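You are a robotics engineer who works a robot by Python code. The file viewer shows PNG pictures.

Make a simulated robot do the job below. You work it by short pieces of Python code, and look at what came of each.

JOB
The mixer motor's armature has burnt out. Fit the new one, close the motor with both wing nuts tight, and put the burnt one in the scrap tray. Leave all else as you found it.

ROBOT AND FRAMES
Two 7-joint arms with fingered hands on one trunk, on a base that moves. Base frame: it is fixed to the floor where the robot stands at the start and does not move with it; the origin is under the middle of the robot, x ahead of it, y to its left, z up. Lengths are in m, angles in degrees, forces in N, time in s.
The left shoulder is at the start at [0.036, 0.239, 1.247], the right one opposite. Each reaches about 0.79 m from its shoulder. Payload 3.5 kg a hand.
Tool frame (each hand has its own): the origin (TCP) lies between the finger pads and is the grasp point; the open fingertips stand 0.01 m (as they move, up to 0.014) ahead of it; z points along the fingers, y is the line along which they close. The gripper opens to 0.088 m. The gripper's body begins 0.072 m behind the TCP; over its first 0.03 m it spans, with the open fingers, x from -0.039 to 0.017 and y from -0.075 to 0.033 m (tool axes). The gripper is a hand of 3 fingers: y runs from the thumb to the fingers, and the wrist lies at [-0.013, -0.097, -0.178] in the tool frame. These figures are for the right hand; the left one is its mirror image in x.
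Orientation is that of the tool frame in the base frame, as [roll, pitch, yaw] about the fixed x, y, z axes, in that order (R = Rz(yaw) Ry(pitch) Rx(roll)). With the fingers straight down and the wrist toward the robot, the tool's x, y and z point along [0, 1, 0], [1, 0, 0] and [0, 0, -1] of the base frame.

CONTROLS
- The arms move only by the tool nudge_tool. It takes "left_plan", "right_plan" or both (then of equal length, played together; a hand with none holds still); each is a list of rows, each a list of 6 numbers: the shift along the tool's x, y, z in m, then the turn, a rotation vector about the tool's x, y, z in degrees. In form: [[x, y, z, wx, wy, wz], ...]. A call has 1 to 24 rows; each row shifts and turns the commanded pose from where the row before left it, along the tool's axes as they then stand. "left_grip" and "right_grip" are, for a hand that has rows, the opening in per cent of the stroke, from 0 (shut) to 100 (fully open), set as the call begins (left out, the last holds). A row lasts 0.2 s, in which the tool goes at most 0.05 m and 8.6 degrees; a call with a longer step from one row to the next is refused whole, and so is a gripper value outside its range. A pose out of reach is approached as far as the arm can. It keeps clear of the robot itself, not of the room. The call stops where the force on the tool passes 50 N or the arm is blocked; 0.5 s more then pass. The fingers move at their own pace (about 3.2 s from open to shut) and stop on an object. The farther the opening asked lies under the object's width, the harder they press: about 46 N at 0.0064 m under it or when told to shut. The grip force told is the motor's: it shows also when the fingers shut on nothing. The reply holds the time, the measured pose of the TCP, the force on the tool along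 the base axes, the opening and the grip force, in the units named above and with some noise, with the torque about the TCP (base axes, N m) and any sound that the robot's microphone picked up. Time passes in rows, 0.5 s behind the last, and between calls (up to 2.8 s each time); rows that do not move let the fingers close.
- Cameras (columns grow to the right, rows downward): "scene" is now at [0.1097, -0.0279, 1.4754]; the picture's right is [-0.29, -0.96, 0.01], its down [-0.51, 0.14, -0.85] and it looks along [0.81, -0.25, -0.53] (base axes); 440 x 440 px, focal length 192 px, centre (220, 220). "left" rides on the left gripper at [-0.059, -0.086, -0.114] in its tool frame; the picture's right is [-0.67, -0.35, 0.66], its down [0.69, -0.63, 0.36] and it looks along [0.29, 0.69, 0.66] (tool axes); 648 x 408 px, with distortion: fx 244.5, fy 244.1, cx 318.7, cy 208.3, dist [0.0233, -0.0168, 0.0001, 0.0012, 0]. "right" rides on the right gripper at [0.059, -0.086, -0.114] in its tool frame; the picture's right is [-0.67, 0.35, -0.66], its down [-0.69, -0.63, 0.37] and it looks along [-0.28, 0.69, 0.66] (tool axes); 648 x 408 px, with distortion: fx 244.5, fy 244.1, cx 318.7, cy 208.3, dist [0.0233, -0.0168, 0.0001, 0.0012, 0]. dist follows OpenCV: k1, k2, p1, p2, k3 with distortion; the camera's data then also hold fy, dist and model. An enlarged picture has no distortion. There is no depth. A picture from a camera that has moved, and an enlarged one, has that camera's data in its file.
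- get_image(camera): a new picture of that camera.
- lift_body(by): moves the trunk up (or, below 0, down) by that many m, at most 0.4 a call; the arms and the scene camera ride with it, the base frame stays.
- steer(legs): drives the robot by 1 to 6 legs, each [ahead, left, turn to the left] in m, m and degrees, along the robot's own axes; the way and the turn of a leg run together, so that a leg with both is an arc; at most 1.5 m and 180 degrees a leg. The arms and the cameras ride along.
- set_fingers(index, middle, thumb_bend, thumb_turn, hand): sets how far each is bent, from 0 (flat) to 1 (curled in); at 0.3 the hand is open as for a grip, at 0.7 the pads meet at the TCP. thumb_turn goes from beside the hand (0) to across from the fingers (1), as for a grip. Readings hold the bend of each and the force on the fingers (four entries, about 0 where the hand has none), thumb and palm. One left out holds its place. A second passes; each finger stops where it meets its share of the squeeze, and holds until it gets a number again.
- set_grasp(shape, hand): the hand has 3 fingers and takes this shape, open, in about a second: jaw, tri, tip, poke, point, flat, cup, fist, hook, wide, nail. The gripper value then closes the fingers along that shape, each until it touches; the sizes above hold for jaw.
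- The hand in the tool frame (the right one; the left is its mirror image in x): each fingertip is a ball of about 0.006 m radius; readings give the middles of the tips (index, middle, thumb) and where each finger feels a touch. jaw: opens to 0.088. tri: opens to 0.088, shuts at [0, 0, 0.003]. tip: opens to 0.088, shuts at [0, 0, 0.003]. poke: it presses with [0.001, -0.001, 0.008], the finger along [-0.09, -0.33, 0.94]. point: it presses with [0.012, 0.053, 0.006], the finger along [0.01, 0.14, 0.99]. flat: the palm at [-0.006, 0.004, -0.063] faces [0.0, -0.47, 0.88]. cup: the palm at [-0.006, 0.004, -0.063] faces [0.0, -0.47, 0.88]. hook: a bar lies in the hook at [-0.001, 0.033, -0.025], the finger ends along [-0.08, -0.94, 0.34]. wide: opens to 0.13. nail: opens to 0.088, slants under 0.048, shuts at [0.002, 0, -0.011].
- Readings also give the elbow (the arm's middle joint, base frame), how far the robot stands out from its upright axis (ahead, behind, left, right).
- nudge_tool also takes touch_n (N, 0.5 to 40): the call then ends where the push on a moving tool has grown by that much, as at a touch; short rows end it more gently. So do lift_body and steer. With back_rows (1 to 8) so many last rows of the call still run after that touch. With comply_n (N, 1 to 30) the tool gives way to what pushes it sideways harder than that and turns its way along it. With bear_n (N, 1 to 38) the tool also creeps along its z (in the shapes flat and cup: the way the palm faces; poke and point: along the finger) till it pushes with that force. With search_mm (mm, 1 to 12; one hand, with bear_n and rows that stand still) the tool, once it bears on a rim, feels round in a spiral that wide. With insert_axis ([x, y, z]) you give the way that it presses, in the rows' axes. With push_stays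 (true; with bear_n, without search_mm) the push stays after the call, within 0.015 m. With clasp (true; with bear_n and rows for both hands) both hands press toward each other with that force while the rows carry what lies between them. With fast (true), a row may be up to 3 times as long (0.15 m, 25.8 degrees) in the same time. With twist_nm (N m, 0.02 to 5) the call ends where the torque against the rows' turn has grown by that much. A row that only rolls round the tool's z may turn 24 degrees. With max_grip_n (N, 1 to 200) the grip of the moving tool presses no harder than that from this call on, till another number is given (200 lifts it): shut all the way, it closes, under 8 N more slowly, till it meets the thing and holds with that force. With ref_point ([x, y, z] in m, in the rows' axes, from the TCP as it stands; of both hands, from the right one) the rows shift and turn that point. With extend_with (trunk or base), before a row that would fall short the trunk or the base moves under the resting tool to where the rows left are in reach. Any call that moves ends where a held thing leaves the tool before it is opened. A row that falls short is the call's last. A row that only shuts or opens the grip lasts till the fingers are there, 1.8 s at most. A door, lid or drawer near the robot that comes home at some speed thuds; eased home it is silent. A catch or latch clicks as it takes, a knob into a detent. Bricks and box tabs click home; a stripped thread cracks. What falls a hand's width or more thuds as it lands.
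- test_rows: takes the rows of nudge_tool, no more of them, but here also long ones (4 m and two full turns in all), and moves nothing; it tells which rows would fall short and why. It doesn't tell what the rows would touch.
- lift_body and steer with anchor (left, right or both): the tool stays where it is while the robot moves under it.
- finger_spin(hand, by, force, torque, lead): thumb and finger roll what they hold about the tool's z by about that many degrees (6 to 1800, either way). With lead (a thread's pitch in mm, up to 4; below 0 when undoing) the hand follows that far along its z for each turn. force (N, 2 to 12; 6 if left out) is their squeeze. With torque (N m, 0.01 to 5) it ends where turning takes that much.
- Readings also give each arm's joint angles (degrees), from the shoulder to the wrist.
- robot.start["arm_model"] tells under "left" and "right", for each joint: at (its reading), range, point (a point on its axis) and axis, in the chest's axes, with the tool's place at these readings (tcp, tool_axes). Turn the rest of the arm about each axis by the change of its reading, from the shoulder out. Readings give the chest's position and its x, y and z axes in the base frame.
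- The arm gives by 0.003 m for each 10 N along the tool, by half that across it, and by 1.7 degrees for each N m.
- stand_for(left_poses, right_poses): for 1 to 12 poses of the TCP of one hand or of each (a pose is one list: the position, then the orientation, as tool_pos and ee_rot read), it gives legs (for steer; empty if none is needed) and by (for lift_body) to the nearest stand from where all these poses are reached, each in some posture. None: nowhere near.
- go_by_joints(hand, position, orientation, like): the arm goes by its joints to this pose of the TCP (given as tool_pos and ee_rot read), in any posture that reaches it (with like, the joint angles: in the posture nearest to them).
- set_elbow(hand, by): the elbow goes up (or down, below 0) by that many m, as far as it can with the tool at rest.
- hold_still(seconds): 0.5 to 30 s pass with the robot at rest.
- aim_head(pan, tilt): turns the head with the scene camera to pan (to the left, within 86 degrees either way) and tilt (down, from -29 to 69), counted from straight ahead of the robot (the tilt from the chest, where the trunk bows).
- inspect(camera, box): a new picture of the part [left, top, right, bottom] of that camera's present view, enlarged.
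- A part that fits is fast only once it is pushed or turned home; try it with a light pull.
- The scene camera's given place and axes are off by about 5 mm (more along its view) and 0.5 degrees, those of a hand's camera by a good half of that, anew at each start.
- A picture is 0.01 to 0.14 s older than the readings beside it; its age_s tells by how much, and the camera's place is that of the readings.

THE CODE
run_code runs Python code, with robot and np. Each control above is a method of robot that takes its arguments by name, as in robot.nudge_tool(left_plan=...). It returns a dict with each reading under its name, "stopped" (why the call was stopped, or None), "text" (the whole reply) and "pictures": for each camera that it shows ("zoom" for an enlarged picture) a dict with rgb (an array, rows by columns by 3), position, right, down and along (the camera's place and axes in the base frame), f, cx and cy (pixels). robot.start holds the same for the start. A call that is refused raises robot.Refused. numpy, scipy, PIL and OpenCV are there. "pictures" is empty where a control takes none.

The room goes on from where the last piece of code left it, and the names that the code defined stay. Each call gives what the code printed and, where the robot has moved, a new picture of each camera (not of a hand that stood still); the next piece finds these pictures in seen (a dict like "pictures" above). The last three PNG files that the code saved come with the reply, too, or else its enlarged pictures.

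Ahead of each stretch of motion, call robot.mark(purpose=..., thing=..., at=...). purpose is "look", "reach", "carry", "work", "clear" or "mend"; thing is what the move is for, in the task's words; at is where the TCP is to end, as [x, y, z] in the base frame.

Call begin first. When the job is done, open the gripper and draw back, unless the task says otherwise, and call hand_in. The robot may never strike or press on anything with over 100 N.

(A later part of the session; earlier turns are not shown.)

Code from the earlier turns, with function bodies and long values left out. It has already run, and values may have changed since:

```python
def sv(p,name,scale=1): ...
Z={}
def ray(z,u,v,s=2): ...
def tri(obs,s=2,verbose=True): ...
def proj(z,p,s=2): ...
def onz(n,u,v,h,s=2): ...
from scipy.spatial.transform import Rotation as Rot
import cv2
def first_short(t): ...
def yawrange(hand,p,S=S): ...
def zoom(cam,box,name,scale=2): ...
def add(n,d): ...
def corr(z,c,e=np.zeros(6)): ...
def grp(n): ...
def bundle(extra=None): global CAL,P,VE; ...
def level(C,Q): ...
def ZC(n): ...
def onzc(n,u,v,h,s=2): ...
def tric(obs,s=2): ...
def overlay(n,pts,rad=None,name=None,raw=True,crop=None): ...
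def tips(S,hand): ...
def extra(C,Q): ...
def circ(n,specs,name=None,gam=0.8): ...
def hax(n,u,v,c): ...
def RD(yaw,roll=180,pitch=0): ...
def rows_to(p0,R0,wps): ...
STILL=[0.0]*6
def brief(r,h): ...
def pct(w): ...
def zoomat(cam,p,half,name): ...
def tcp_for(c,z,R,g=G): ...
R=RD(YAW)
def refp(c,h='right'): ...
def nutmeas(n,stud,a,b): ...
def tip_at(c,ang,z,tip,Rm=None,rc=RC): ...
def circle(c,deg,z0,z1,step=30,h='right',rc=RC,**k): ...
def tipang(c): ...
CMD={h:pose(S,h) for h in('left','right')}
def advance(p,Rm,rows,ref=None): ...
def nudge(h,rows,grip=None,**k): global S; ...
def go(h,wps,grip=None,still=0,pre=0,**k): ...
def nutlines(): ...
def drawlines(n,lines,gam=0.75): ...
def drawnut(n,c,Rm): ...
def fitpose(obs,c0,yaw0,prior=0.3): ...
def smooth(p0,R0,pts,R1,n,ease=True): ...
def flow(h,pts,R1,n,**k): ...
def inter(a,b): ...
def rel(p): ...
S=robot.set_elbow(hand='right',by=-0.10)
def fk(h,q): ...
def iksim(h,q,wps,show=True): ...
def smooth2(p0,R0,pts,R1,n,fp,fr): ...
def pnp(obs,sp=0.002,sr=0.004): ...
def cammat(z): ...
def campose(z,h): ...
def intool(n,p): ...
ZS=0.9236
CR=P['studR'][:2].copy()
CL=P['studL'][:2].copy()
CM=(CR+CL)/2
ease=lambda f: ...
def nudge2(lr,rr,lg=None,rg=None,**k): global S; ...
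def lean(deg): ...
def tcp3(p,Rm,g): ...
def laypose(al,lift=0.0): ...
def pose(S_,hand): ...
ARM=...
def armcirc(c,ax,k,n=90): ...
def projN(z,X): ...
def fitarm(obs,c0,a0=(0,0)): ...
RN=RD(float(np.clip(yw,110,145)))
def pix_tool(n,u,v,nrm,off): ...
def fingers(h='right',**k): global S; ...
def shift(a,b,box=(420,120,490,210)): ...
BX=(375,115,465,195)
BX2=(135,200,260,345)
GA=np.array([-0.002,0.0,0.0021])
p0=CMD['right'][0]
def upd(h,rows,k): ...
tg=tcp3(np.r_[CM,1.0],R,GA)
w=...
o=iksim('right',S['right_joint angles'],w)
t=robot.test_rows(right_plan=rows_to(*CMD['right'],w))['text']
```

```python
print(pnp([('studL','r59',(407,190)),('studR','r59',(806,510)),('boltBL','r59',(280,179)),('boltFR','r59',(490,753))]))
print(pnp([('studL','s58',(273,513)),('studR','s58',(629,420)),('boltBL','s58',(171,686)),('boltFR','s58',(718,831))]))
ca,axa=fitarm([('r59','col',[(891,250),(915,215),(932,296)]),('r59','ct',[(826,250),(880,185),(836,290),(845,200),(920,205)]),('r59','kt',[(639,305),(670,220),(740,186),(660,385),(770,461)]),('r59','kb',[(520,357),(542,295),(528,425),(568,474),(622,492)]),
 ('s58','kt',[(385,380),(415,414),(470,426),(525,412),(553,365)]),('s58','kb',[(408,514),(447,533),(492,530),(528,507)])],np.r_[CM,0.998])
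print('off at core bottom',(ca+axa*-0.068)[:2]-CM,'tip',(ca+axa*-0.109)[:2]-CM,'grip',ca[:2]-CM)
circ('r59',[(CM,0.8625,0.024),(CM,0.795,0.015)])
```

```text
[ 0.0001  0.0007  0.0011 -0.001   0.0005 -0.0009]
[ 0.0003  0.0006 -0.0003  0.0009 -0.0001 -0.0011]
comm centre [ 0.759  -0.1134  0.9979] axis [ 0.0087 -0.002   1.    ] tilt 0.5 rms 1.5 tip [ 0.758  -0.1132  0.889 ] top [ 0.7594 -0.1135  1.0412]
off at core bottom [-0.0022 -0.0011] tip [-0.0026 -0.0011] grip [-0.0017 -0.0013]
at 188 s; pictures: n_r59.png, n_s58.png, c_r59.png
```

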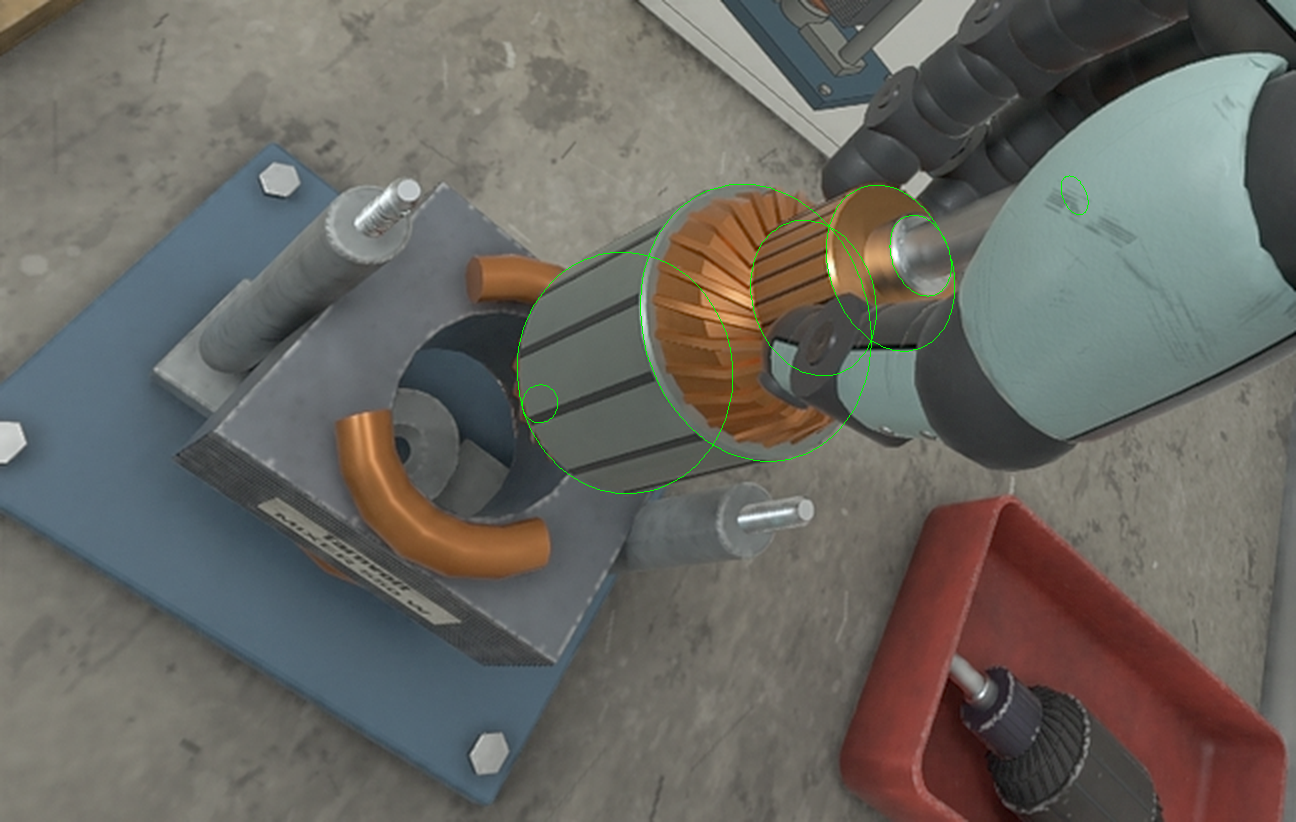

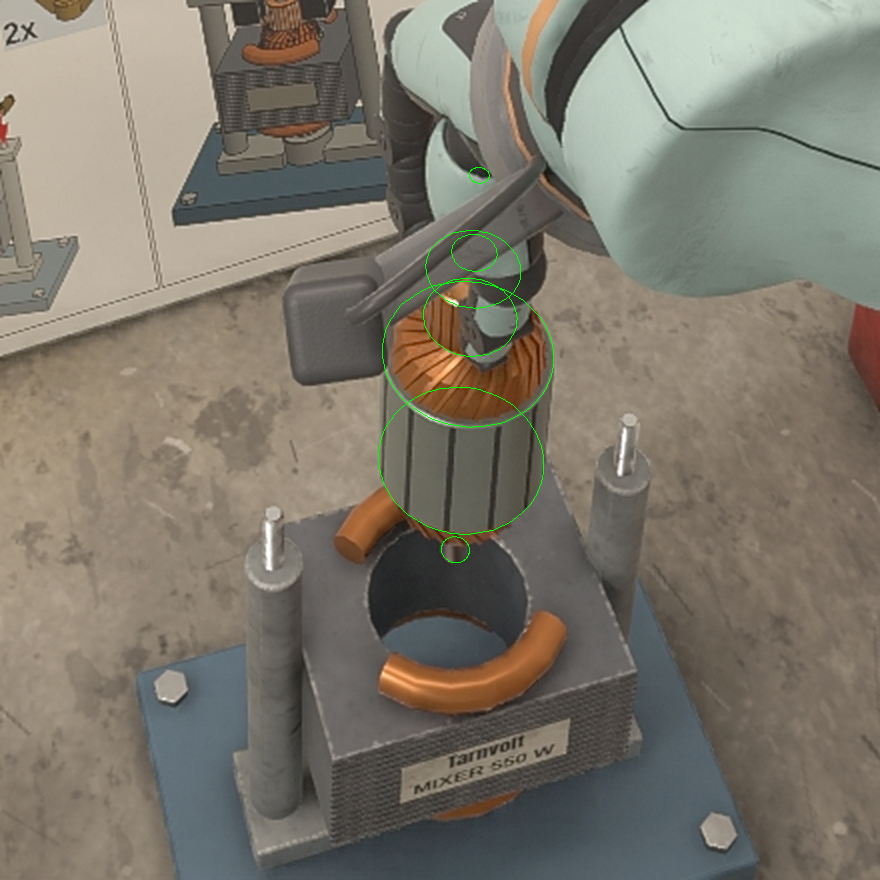

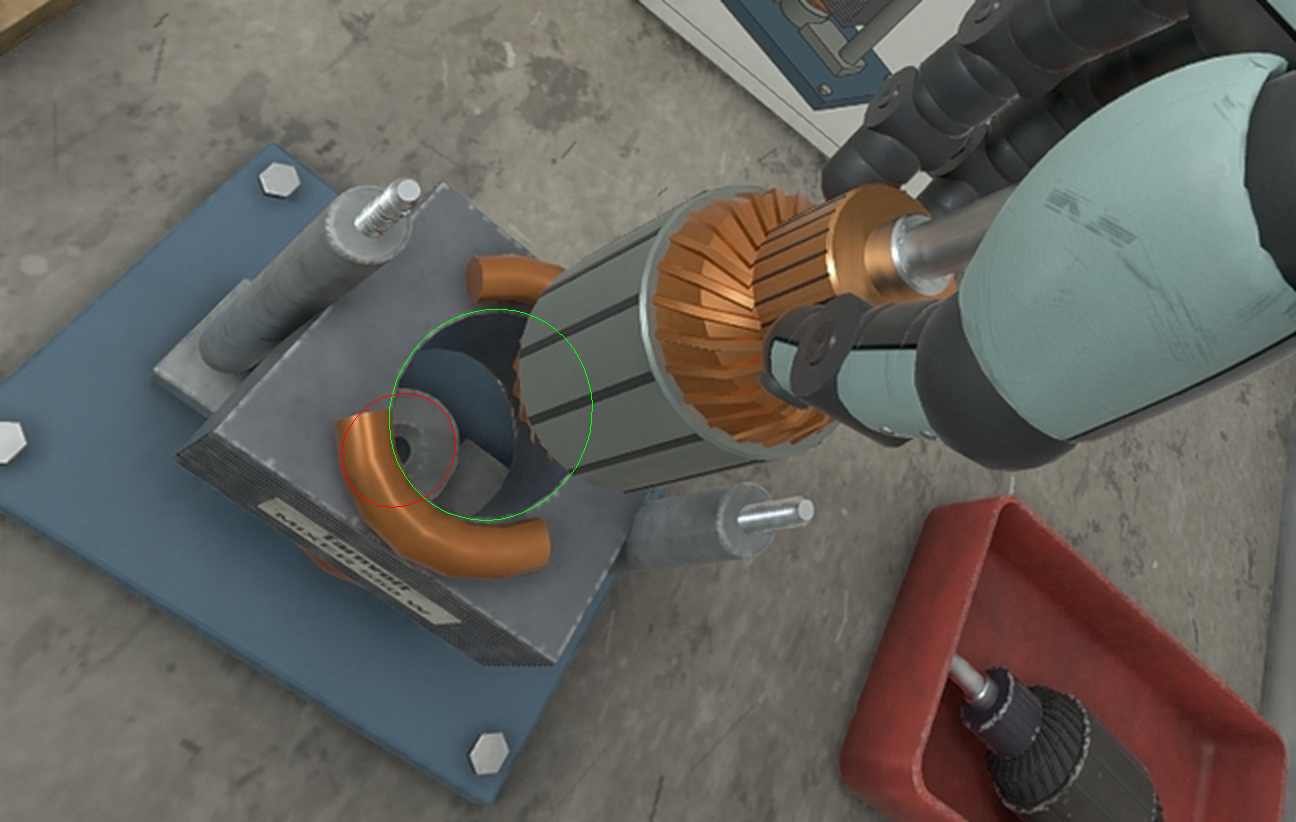

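```python
import inspect as _i
p,Rm=CMD['right']
robot.mark(purpose='carry',thing='new armature',at=[0.7617,-0.1096,0.889])
go('right',[(p+np.array([0.0022,0.0011,-0.02]),Rm,2),(p+np.array([0.0022,0.0011,-0.05]),Rm,4)],touch_n=6)
print(pose(S,'right'))
c=np.array([CM[0],CM[1],0.90])
zoomat('right',c,70,'r60');zoomat('scene',c,30,'s60');zoomat('left',c,45,'l60')
print(ARM)
```

```text
t 190.0 stopped None | pos [0.7619, -0.1098, 0.9506] [-179.8, -0.1, 98.3] F [-0.6, 0.6, -8.5] T [0.02, -0.03, 0.01] open 0.0152 gf 16.8 ff [10.6, 7.6, 0.0, 0.0, 16.1, 0.1] tips [[0.0026, 0.0137, 0.0027], [-0.01, 0.0146, 0.0027], [0.0026, -0.0156, 0.0028]] elbow [0.5395, -0.3875, 1.0653] q [35.8, 41.5, -39.8, 116.1, 57.1, -104.2, 88.9]
   * left_touch: [[-0.0048, 0.014, 0.0029], [0.0092, 0.0135, 0.0029], [-0.0009, -0.0146, 0.0019]]
   * right_touch: [[0.0018, 0.0107, 0.0027], [-0.0092, 0.0106, 0.0034], [0.0014, -0.0112, 0.0027]]
   * right joints allow a turn about the tool's z of: [50.0, -300.0]
   * stops so far: 1
   dev mm [0.3 0.  0.4] deg [0.  0.1 0.2] campose [ 0.7625 -0.1092  0.952 ]
(array([ 0.7625, -0.1092,  0.952 ]), array([[-0.1444,  0.9895, -0.0029],
       [ 0.9895,  0.1444,  0.002 ],
       [ 0.0024, -0.0026, -1.    ]]))
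r60 (411, 648, 3) 719.9
s60 (440, 440, 3) 1407.2
l60 (411, 648, 3) 1752.8
{'top': (0.0433, 0.0025), 'col': (0.015, 0.0058), 'ct': (0.009, 0.0122), 'cb': (-0.0095, 0.0122), 'kt': (-0.0235, 0.0227), 'kb': (-0.068, 0.0227), 'tip': (-0.109, 0.004)}
at 190 s; pictures: scene, right, r60.png, s60.png, l60.png
```

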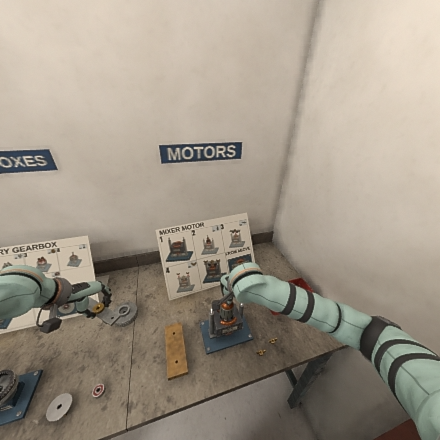

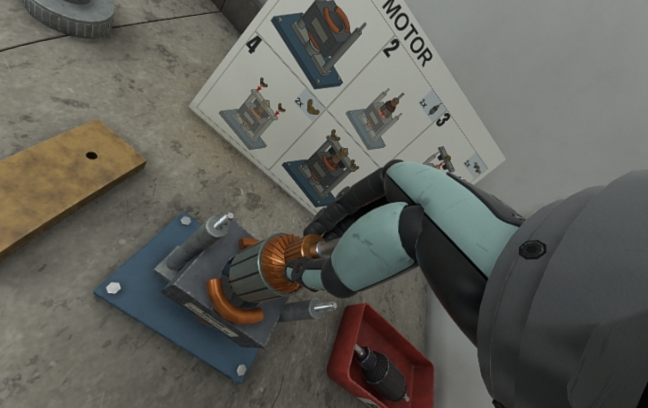

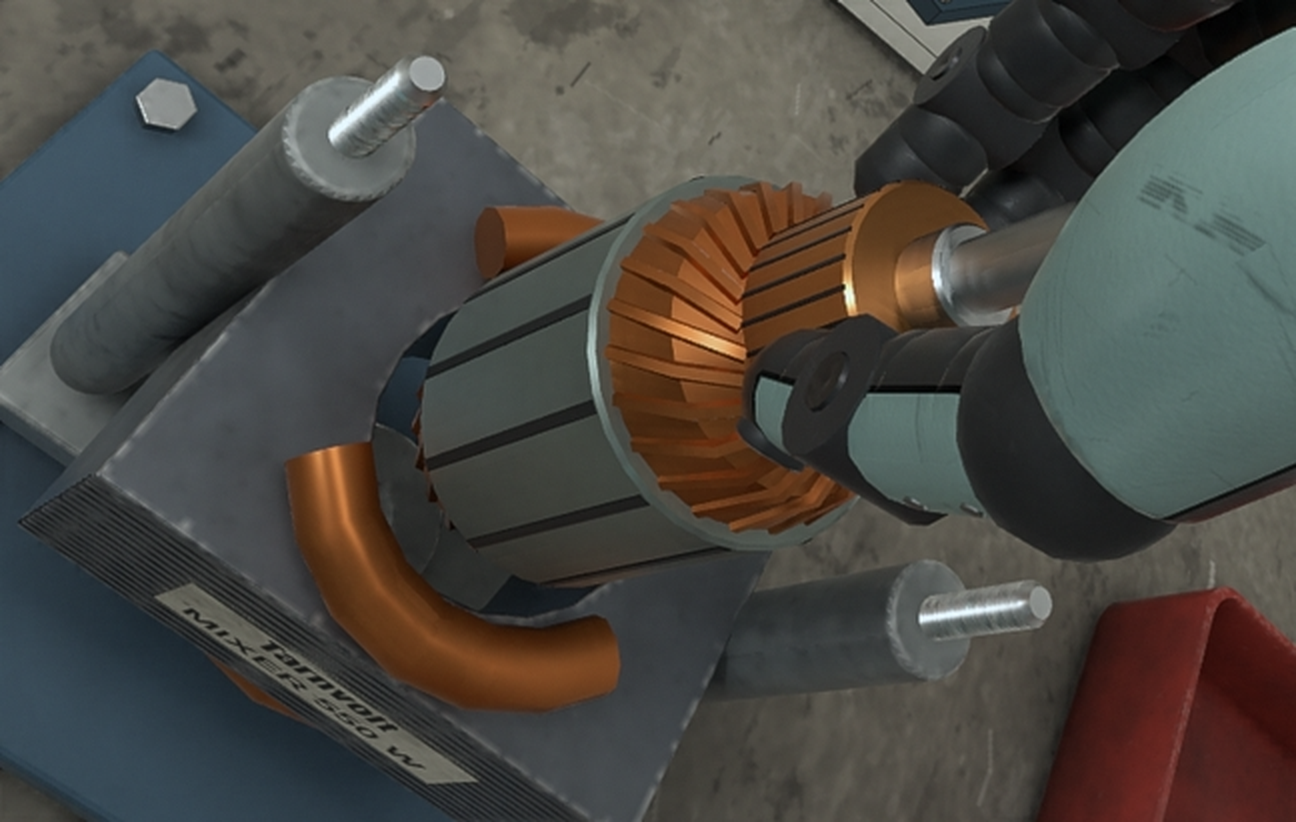

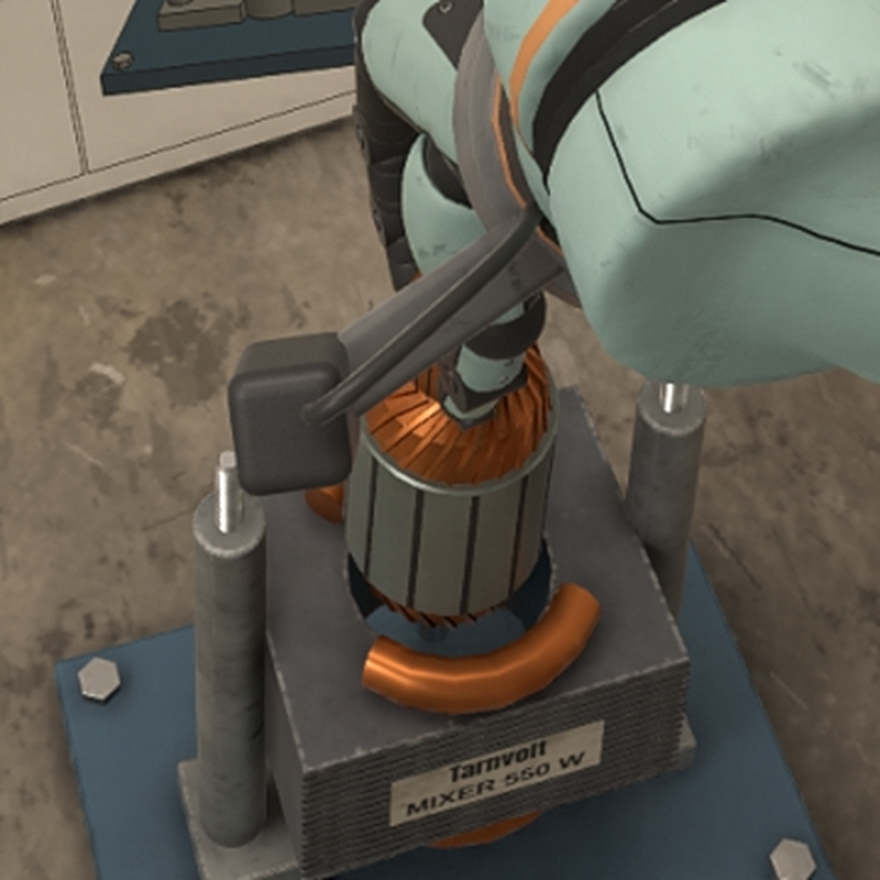

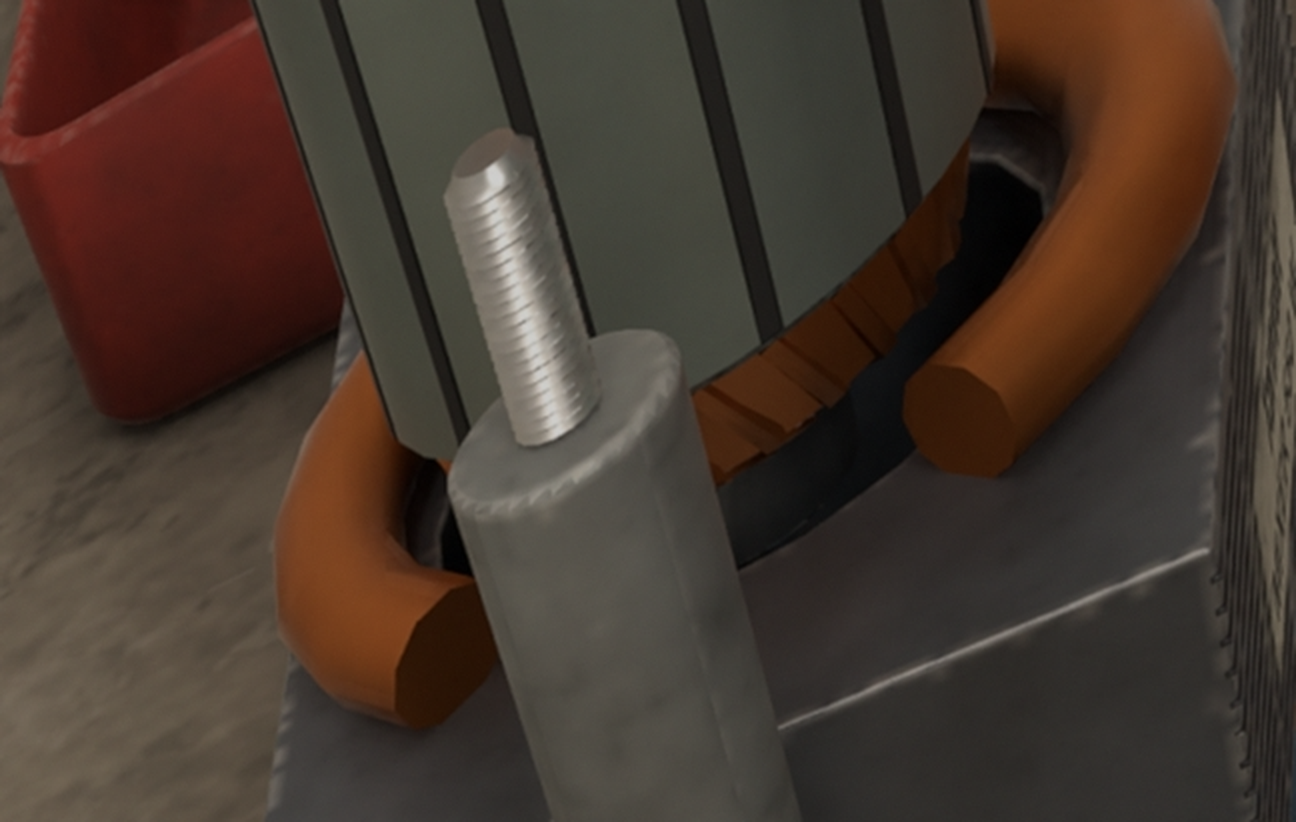

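```python
A=lambda l:np.array(l,float)
c,ax=fitarm([('r60','kt',A([(590,330),(598,410),(640,492),(700,535),(770,550),(622,243),(700,180)])),('r60','kb',A([(422,400),(428,465),(450,520),(445,328),(500,565)])),('r60','ct',A([(850,280),(868,205),(900,182),(950,195),(984,225)])),('l60','kb',A([(770,345),(850,280),(915,208),(700,388),(975,125)]))],[0.7612,-0.112,0.948])
for k in ('kb','tip'):print(k,(c+ax*ARM[k][0])[:2]-CM)
print(onzc('r60',427,73,ZS),CL,onzc('r60',1040,603,ZS),CR)
```

```text
comm centre [ 0.7606 -0.1114  0.9506] axis [-0.0153 -0.0276  0.9995] tilt 1.8 rms 2.7 tip [ 0.7622 -0.1084  0.8417] top [ 0.7599 -0.1126  0.9939]
kb [0.0009 0.0026]
tip [0.0016 0.0037]
[ 0.7548 -0.0602  0.9236] [ 0.7529 -0.0607] [ 0.7703 -0.1647  0.9236] [ 0.7684 -0.1636]
at 190 s; pictures: n_r60.png, n_l60.png
```

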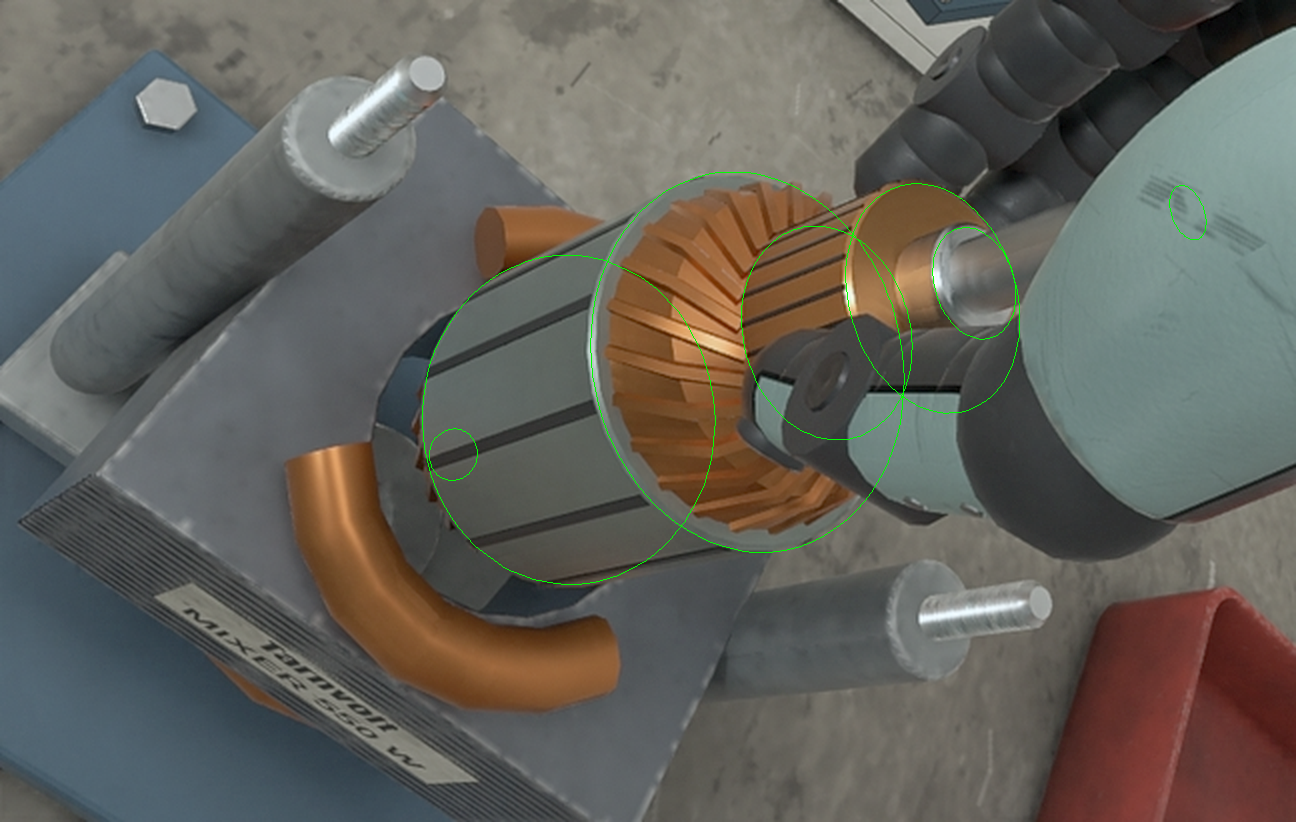

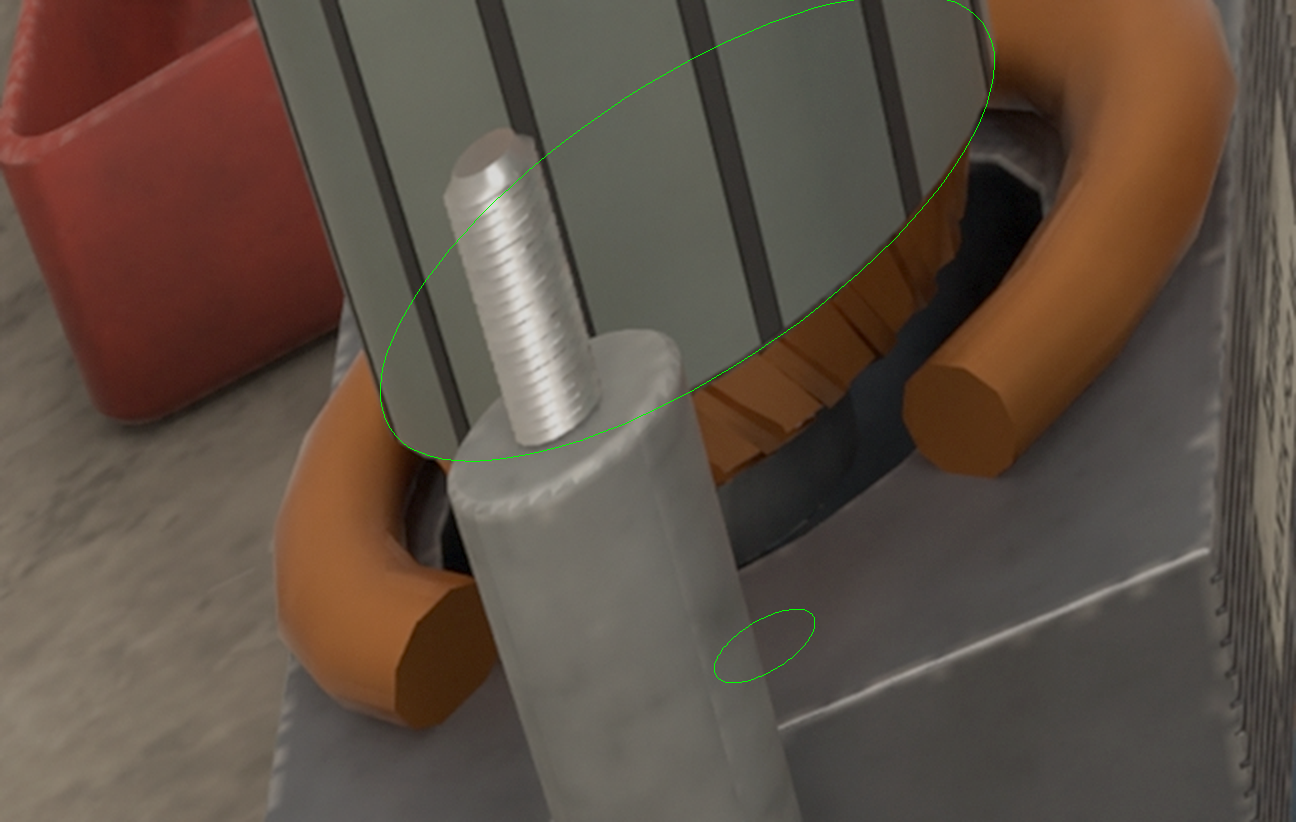

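```python
print(pnp([('studL','r60',(427,73)),('studR','r60',(1040,603)),('boltBL','r60',(170,104)),('statFL','r60',(101,474))]))
print(pnp([('studL','l60',(487,152)),('statFL','l60',(1207,550))]))
print(pnp([('studL','s60',(227,458)),('statFL','s60',(303,768)),('statFR','s60',(688,657)),('boltBL','s60',(99,676)),('boltFR','s60',(795,858))]))
c,ax=fitarm([('r60','kt',A([(590,330),(598,410),(640,492),(700,535),(770,550),(622,243),(700,180),(740,176)])),('r60','kb',A([(422,400),(428,465),(450,520),(445,328),(500,565)])),('r60','ct',A([(850,280),(868,205),(900,182),(950,195),(984,225)])),('l60','kb',A([(770,345),(850,280),(915,208),(700,388),(975,125),(400,441),(435,459)])),('s60','kb',A([(350,560),(375,596),(410,610),(465,613),(510,590),(540,555)]))],[0.7612,-0.112,0.948])
for k in ('kb','tip'):print(k,(c+ax*ARM[k][0])[:2]-CM)
```

```text
[-0.0008  0.0014  0.0009  0.0006 -0.0028 -0.0008]
[ 0.0022  0.0006  0.0028 -0.0024  0.0079 -0.0071]
[ 0.0019  0.0004  0.0007 -0.0003 -0.0014  0.0005]
comm centre [ 0.7604 -0.112   0.9481] axis [-0.0066 -0.0301  0.9995] tilt 1.8 rms 2.7 tip [ 0.7611 -0.1087  0.8391] top [ 0.7601 -0.1133  0.9914]
kb [0.0002 0.0022]
tip [0.0005 0.0034]
at 190 s; pictures: n_r60.png, n_l60.png, n_s60.png
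```

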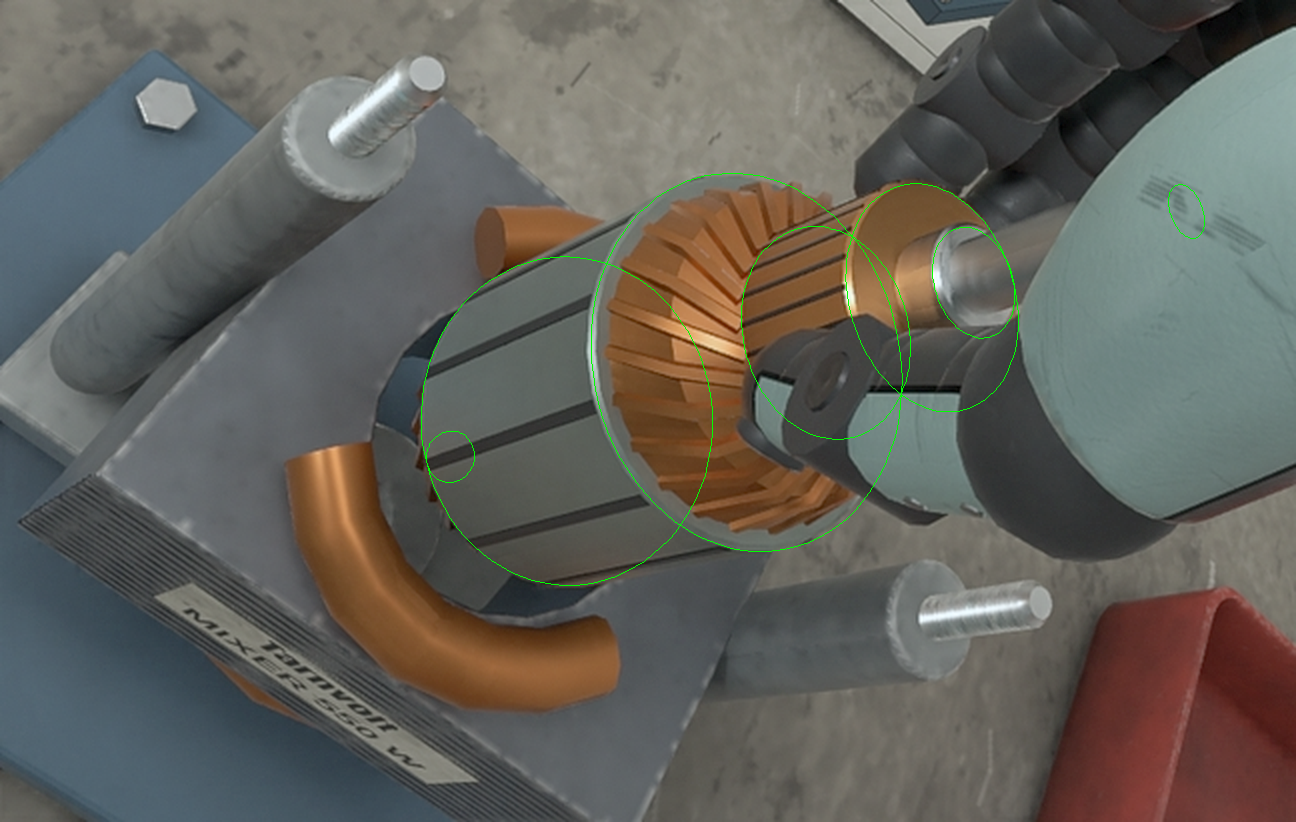

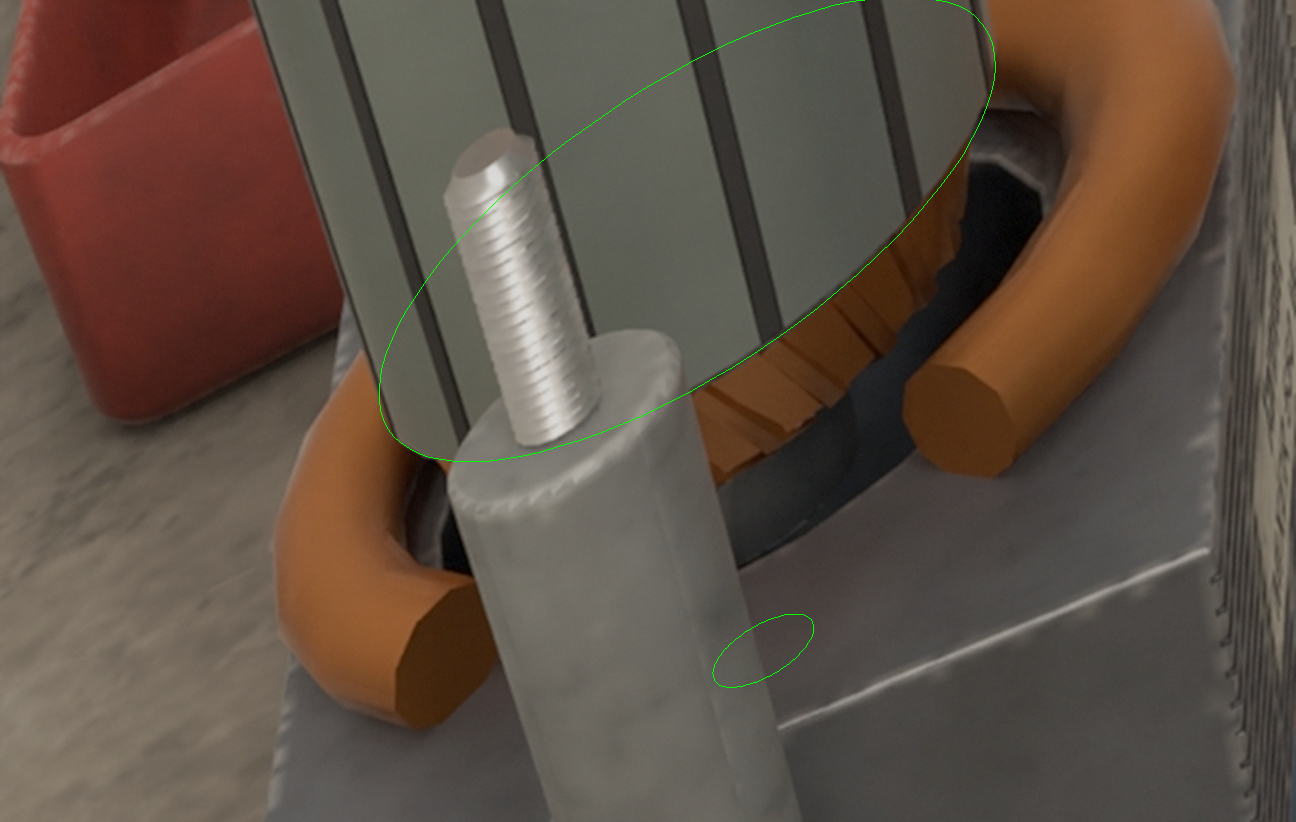

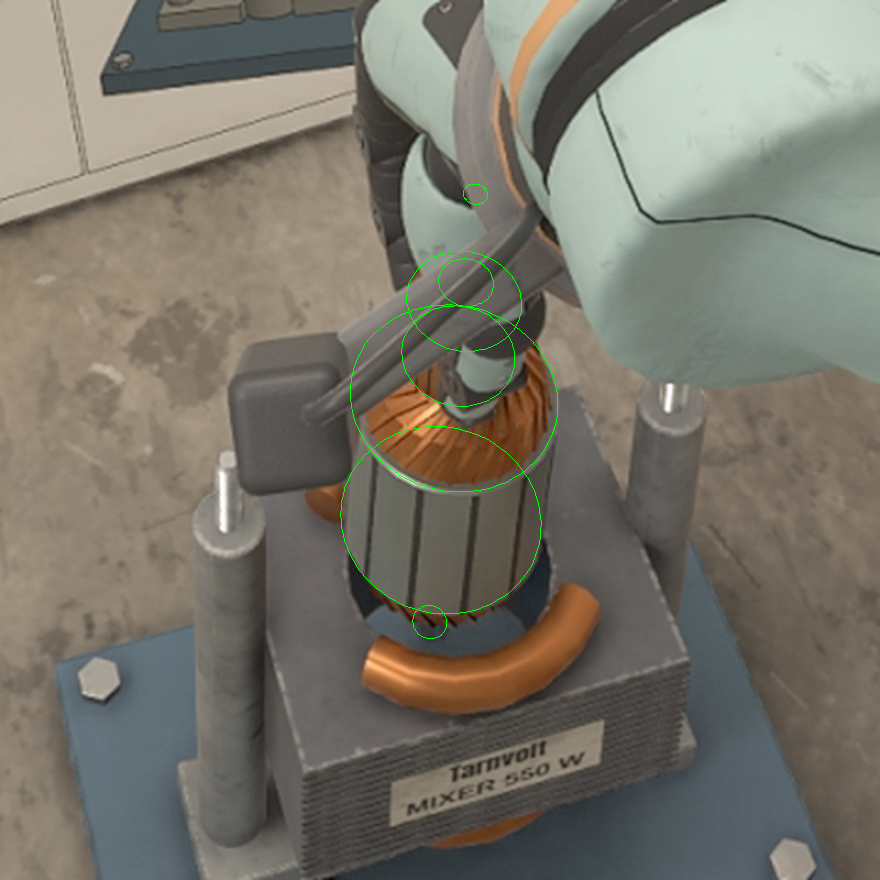

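```python
p,Rm=CMD['right']
d=np.array([0,-0.0009,0])
go('right',[(p+d+[0,0,-0.008],Rm,2),(p+d+[0,0,-0.058],Rm,10),(p+d+[0,0,-0.067],Rm,5)],touch_n=6)
print(pose(S,'right'))
c=np.array([CM[0],CM[1],0.89])
zoomat('right',c,90,'r61');zoomat('scene',c,30,'s61');zoomat('left',c,45,'l61')
```

```text
t 193.9 stopped stopped in row 17 (right hand): the force on the tool changed by as much as was asked; the commanded pose now lies on the row's line, as far along as the tool got | pos [0.7619, -0.1085, 0.8896] [-179.8, -0.1, 98.2] F [-0.6, 1.0, -6.2] T [0.03, -0.07, 0.02] open 0.0157 gf 16.4 ff [9.4, 7.9, 0.1, 0.0, 16.2, 0.1] tips [[0.004, 0.0134, 0.0031], [-0.01, 0.0146, 0.0027], [-0.0006, -0.0154, 0.0035]] elbow [0.5184, -0.3815, 1.0453] q [31.4, 39.4, -43.8, 109.7, 45.6, -92.4, 84.2]
   * left_touch: [[-0.005, 0.0138, 0.0029], [0.0098, 0.0139, 0.0029], [-0.0021, -0.0141, 0.0023]]
   * right_touch: [[0.0017, 0.0112, 0.0028], [-0.0092, 0.0112, 0.0036], [-0.0015, -0.0124, 0.0033]]
   * right joints allow a turn about the tool's z of: [90.0, -290.0]
   * stops so far: 1
   * stopped in row 17 (right hand): the force on the tool changed by as much as was asked; the commanded pose now lies on the row's line, as far along as the tool got
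   dev mm [-0.2  0.6  5. ] deg [0.  0.  0.2] campose [ 0.7621 -0.1096  0.8897]
(array([ 0.7621, -0.1096,  0.8897]), array([[-0.1432,  0.9897, -0.0026],
       [ 0.9897,  0.1432,  0.0016],
       [ 0.0019, -0.0023, -1.    ]]))
r61 (411, 648, 3) 559.5
s61 (440, 440, 3) 1407.2
l61 (411, 648, 3) 1751.0
at 194 s; pictures: scene, right, r61.png, s61.png, l61.png
```

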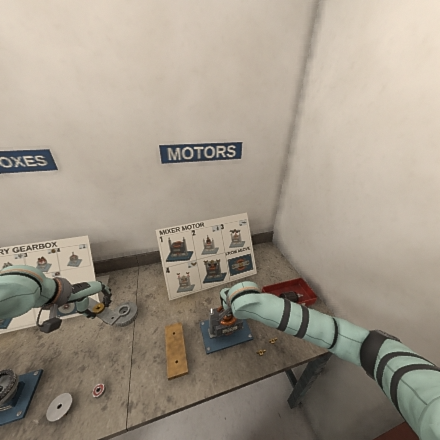

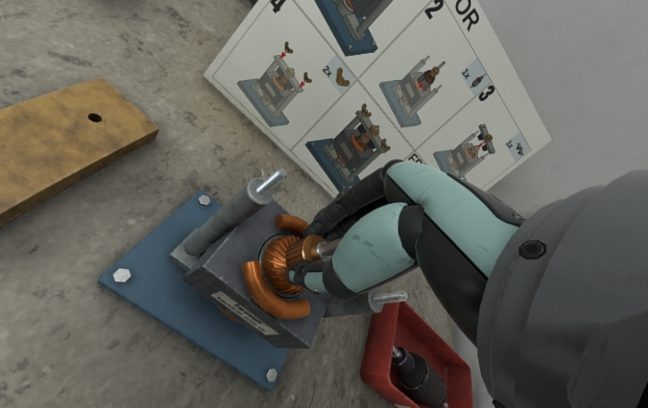

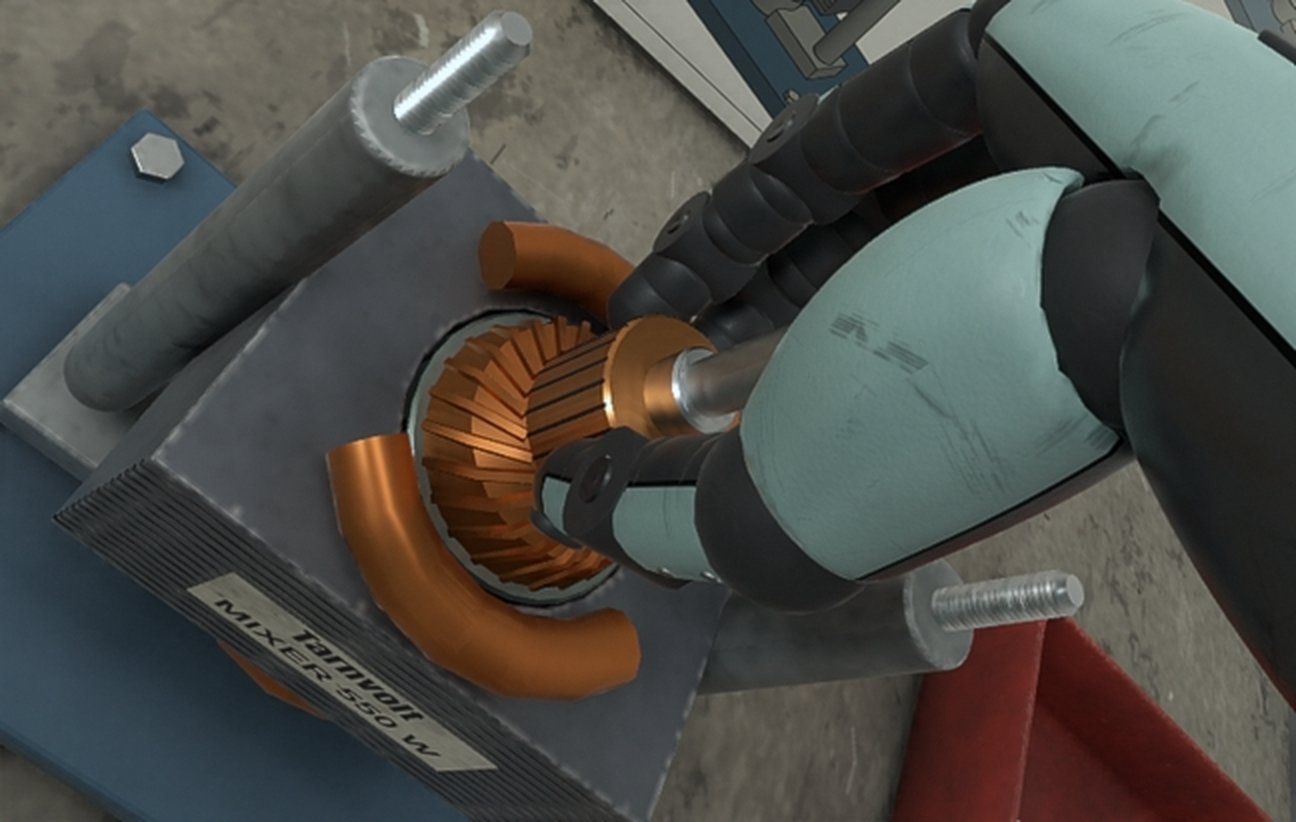

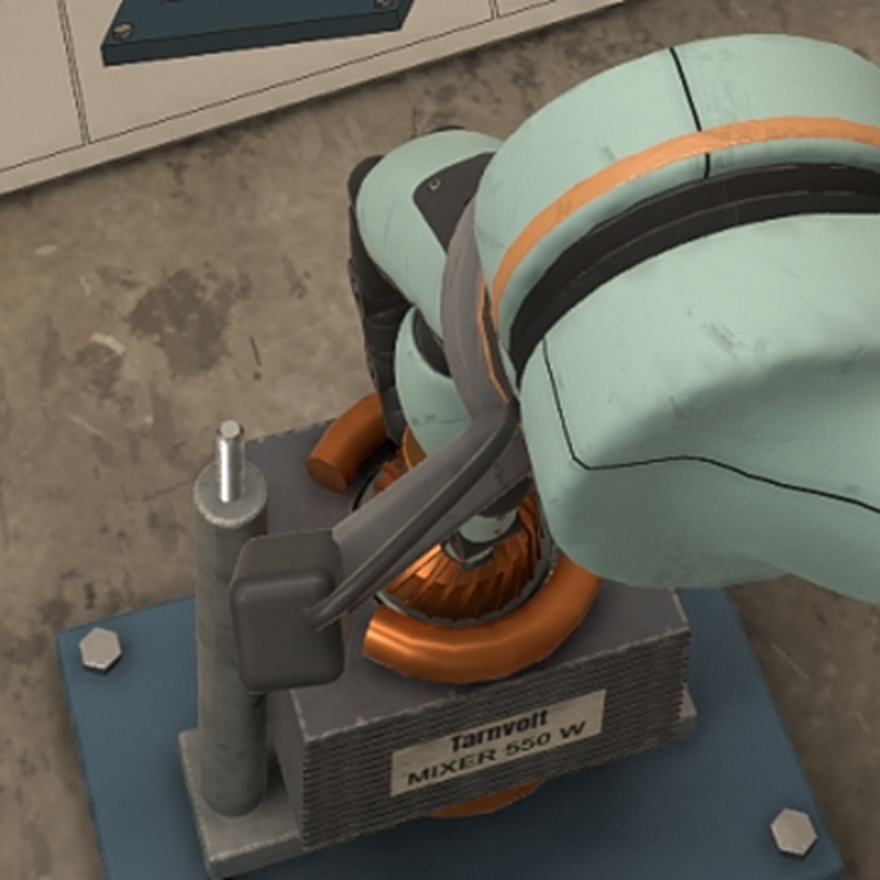

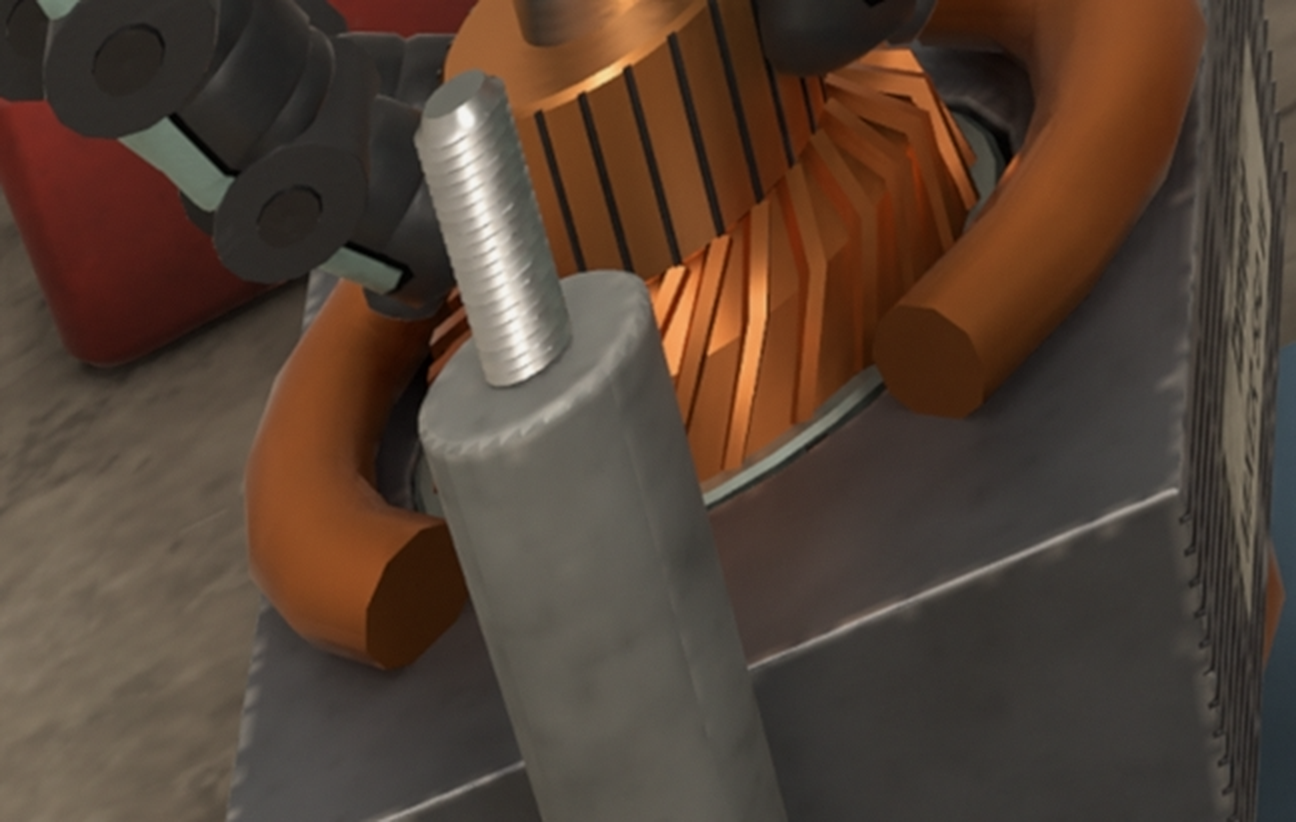

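```python
p,Rm=CMD['right']
robot.mark(purpose='work',thing='new armature',at=[float(p[0]),float(p[1]),0.888])
go('right',[(p+[0,0,-0.004],Rm,2)],still=1)
pa=pose(S,'right')[0]
robot.mark(purpose='clear',thing='new armature',at=[float(p[0]),float(p[1]),0.96])
CMD['right']=(p+[0,0,-0.004],Rm)
go('right',[(p+[0,0,-0.0005],Rm,3)],grip=pct(0.038),still=2)
c=np.array([CM[0],CM[1],0.89])
zoomat('right',c,90,'r62');zoomat('left',c+[0,0,0.015],45,'l62')
q=S['right_joint angles']
p,Rm=CMD['right']
wps=smooth(p,Rm,[p+[0,0,0.075],p+[0,0,0.09],[0.675,-0.216,0.97],[0.675,-0.216,0.82]],RD(95),16)
iksim('right',q,wps);
print(wps[4][0],wps[6][0])
```

```text
t 194.6 stopped None | pos [0.7615, -0.1098, 0.8872] [-180.0, -0.1, 98.3] F [-0.9, 2.9, 1.7] T [0.02, -0.02, 0.0] open 0.0158 gf 17.0 ff [10.1, 8.4, 0.0, 0.1, 17.1, 0.0] tips [[0.004, 0.0134, 0.0031], [-0.01, 0.0146, 0.0027], [-0.0006, -0.0154, 0.0035]] elbow [0.5184, -0.3815, 1.0453] q [31.3, 39.4, -43.8, 109.5, 45.3, -92.0, 84.0]
   * left_touch: [[-0.0053, 0.014, 0.0021], [0.0084, 0.0142, 0.0033], [-0.0006, -0.014, 0.002]]
   * right_touch: [[0.0023, 0.011, 0.003], [-0.0094, 0.0111, 0.003], [-0.0022, -0.0117, 0.0026]]
   * right joints allow a turn about the tool's z of: [90.0, -290.0]
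   * stops so far: 1
   dev mm [0.4 0.7 2.6] deg [-0.1 -0.  -0. ] campose [ 0.7625 -0.1089  0.8883]
t 196.0 stopped None | pos [0.7626, -0.1104, 0.8876] [-179.8, -0.1, 98.3] F [0.1, -0.1, -0.6] T [0.03, 0.02, 0.04] open 0.0382 gf 0.1 ff [0.1, 0.0, 0.1, 0.1, 0.0, 0.0] tips [[0.005, 0.0252, 0.0025], [-0.0089, 0.0248, 0.0028], [0.0007, -0.0262, 0.0016]] elbow [0.5209, -0.3834, 1.0448] q [31.3, 39.5, -43.7, 109.4, 45.6, -92.0, 83.9]
   * left_mean force: [0.18, -0.2, -1.37]
   * left_touch: [[-0.0045, 0.0131, 0.003], [0.0088, 0.0142, 0.0029], [-0.0013, -0.0143, 0.0017]]
   * right_mean force: [-0.32, -0.22, 0.17]
   * right joints allow a turn about the tool's z of: [90.0, -290.0]
   * stops so far: 1
   dev mm [ 1.8 -1.2 -1.8] deg [-0.   0.  -0.1] campose [ 0.7639 -0.1108  0.8874]
r62 (411, 648, 3) 559.5
l62 (411, 648, 3) 1754.5
elbow rel y min -0.474 last [ 0.406  -0.4612  1.0442] q [  6.  51. -39. 119.  29. -75.  81.]
[ 0.7577 -0.1163  0.9748] [ 0.7254 -0.1552  0.9748]
at 196 s; pictures: scene, right, r62.png, l62.png
```

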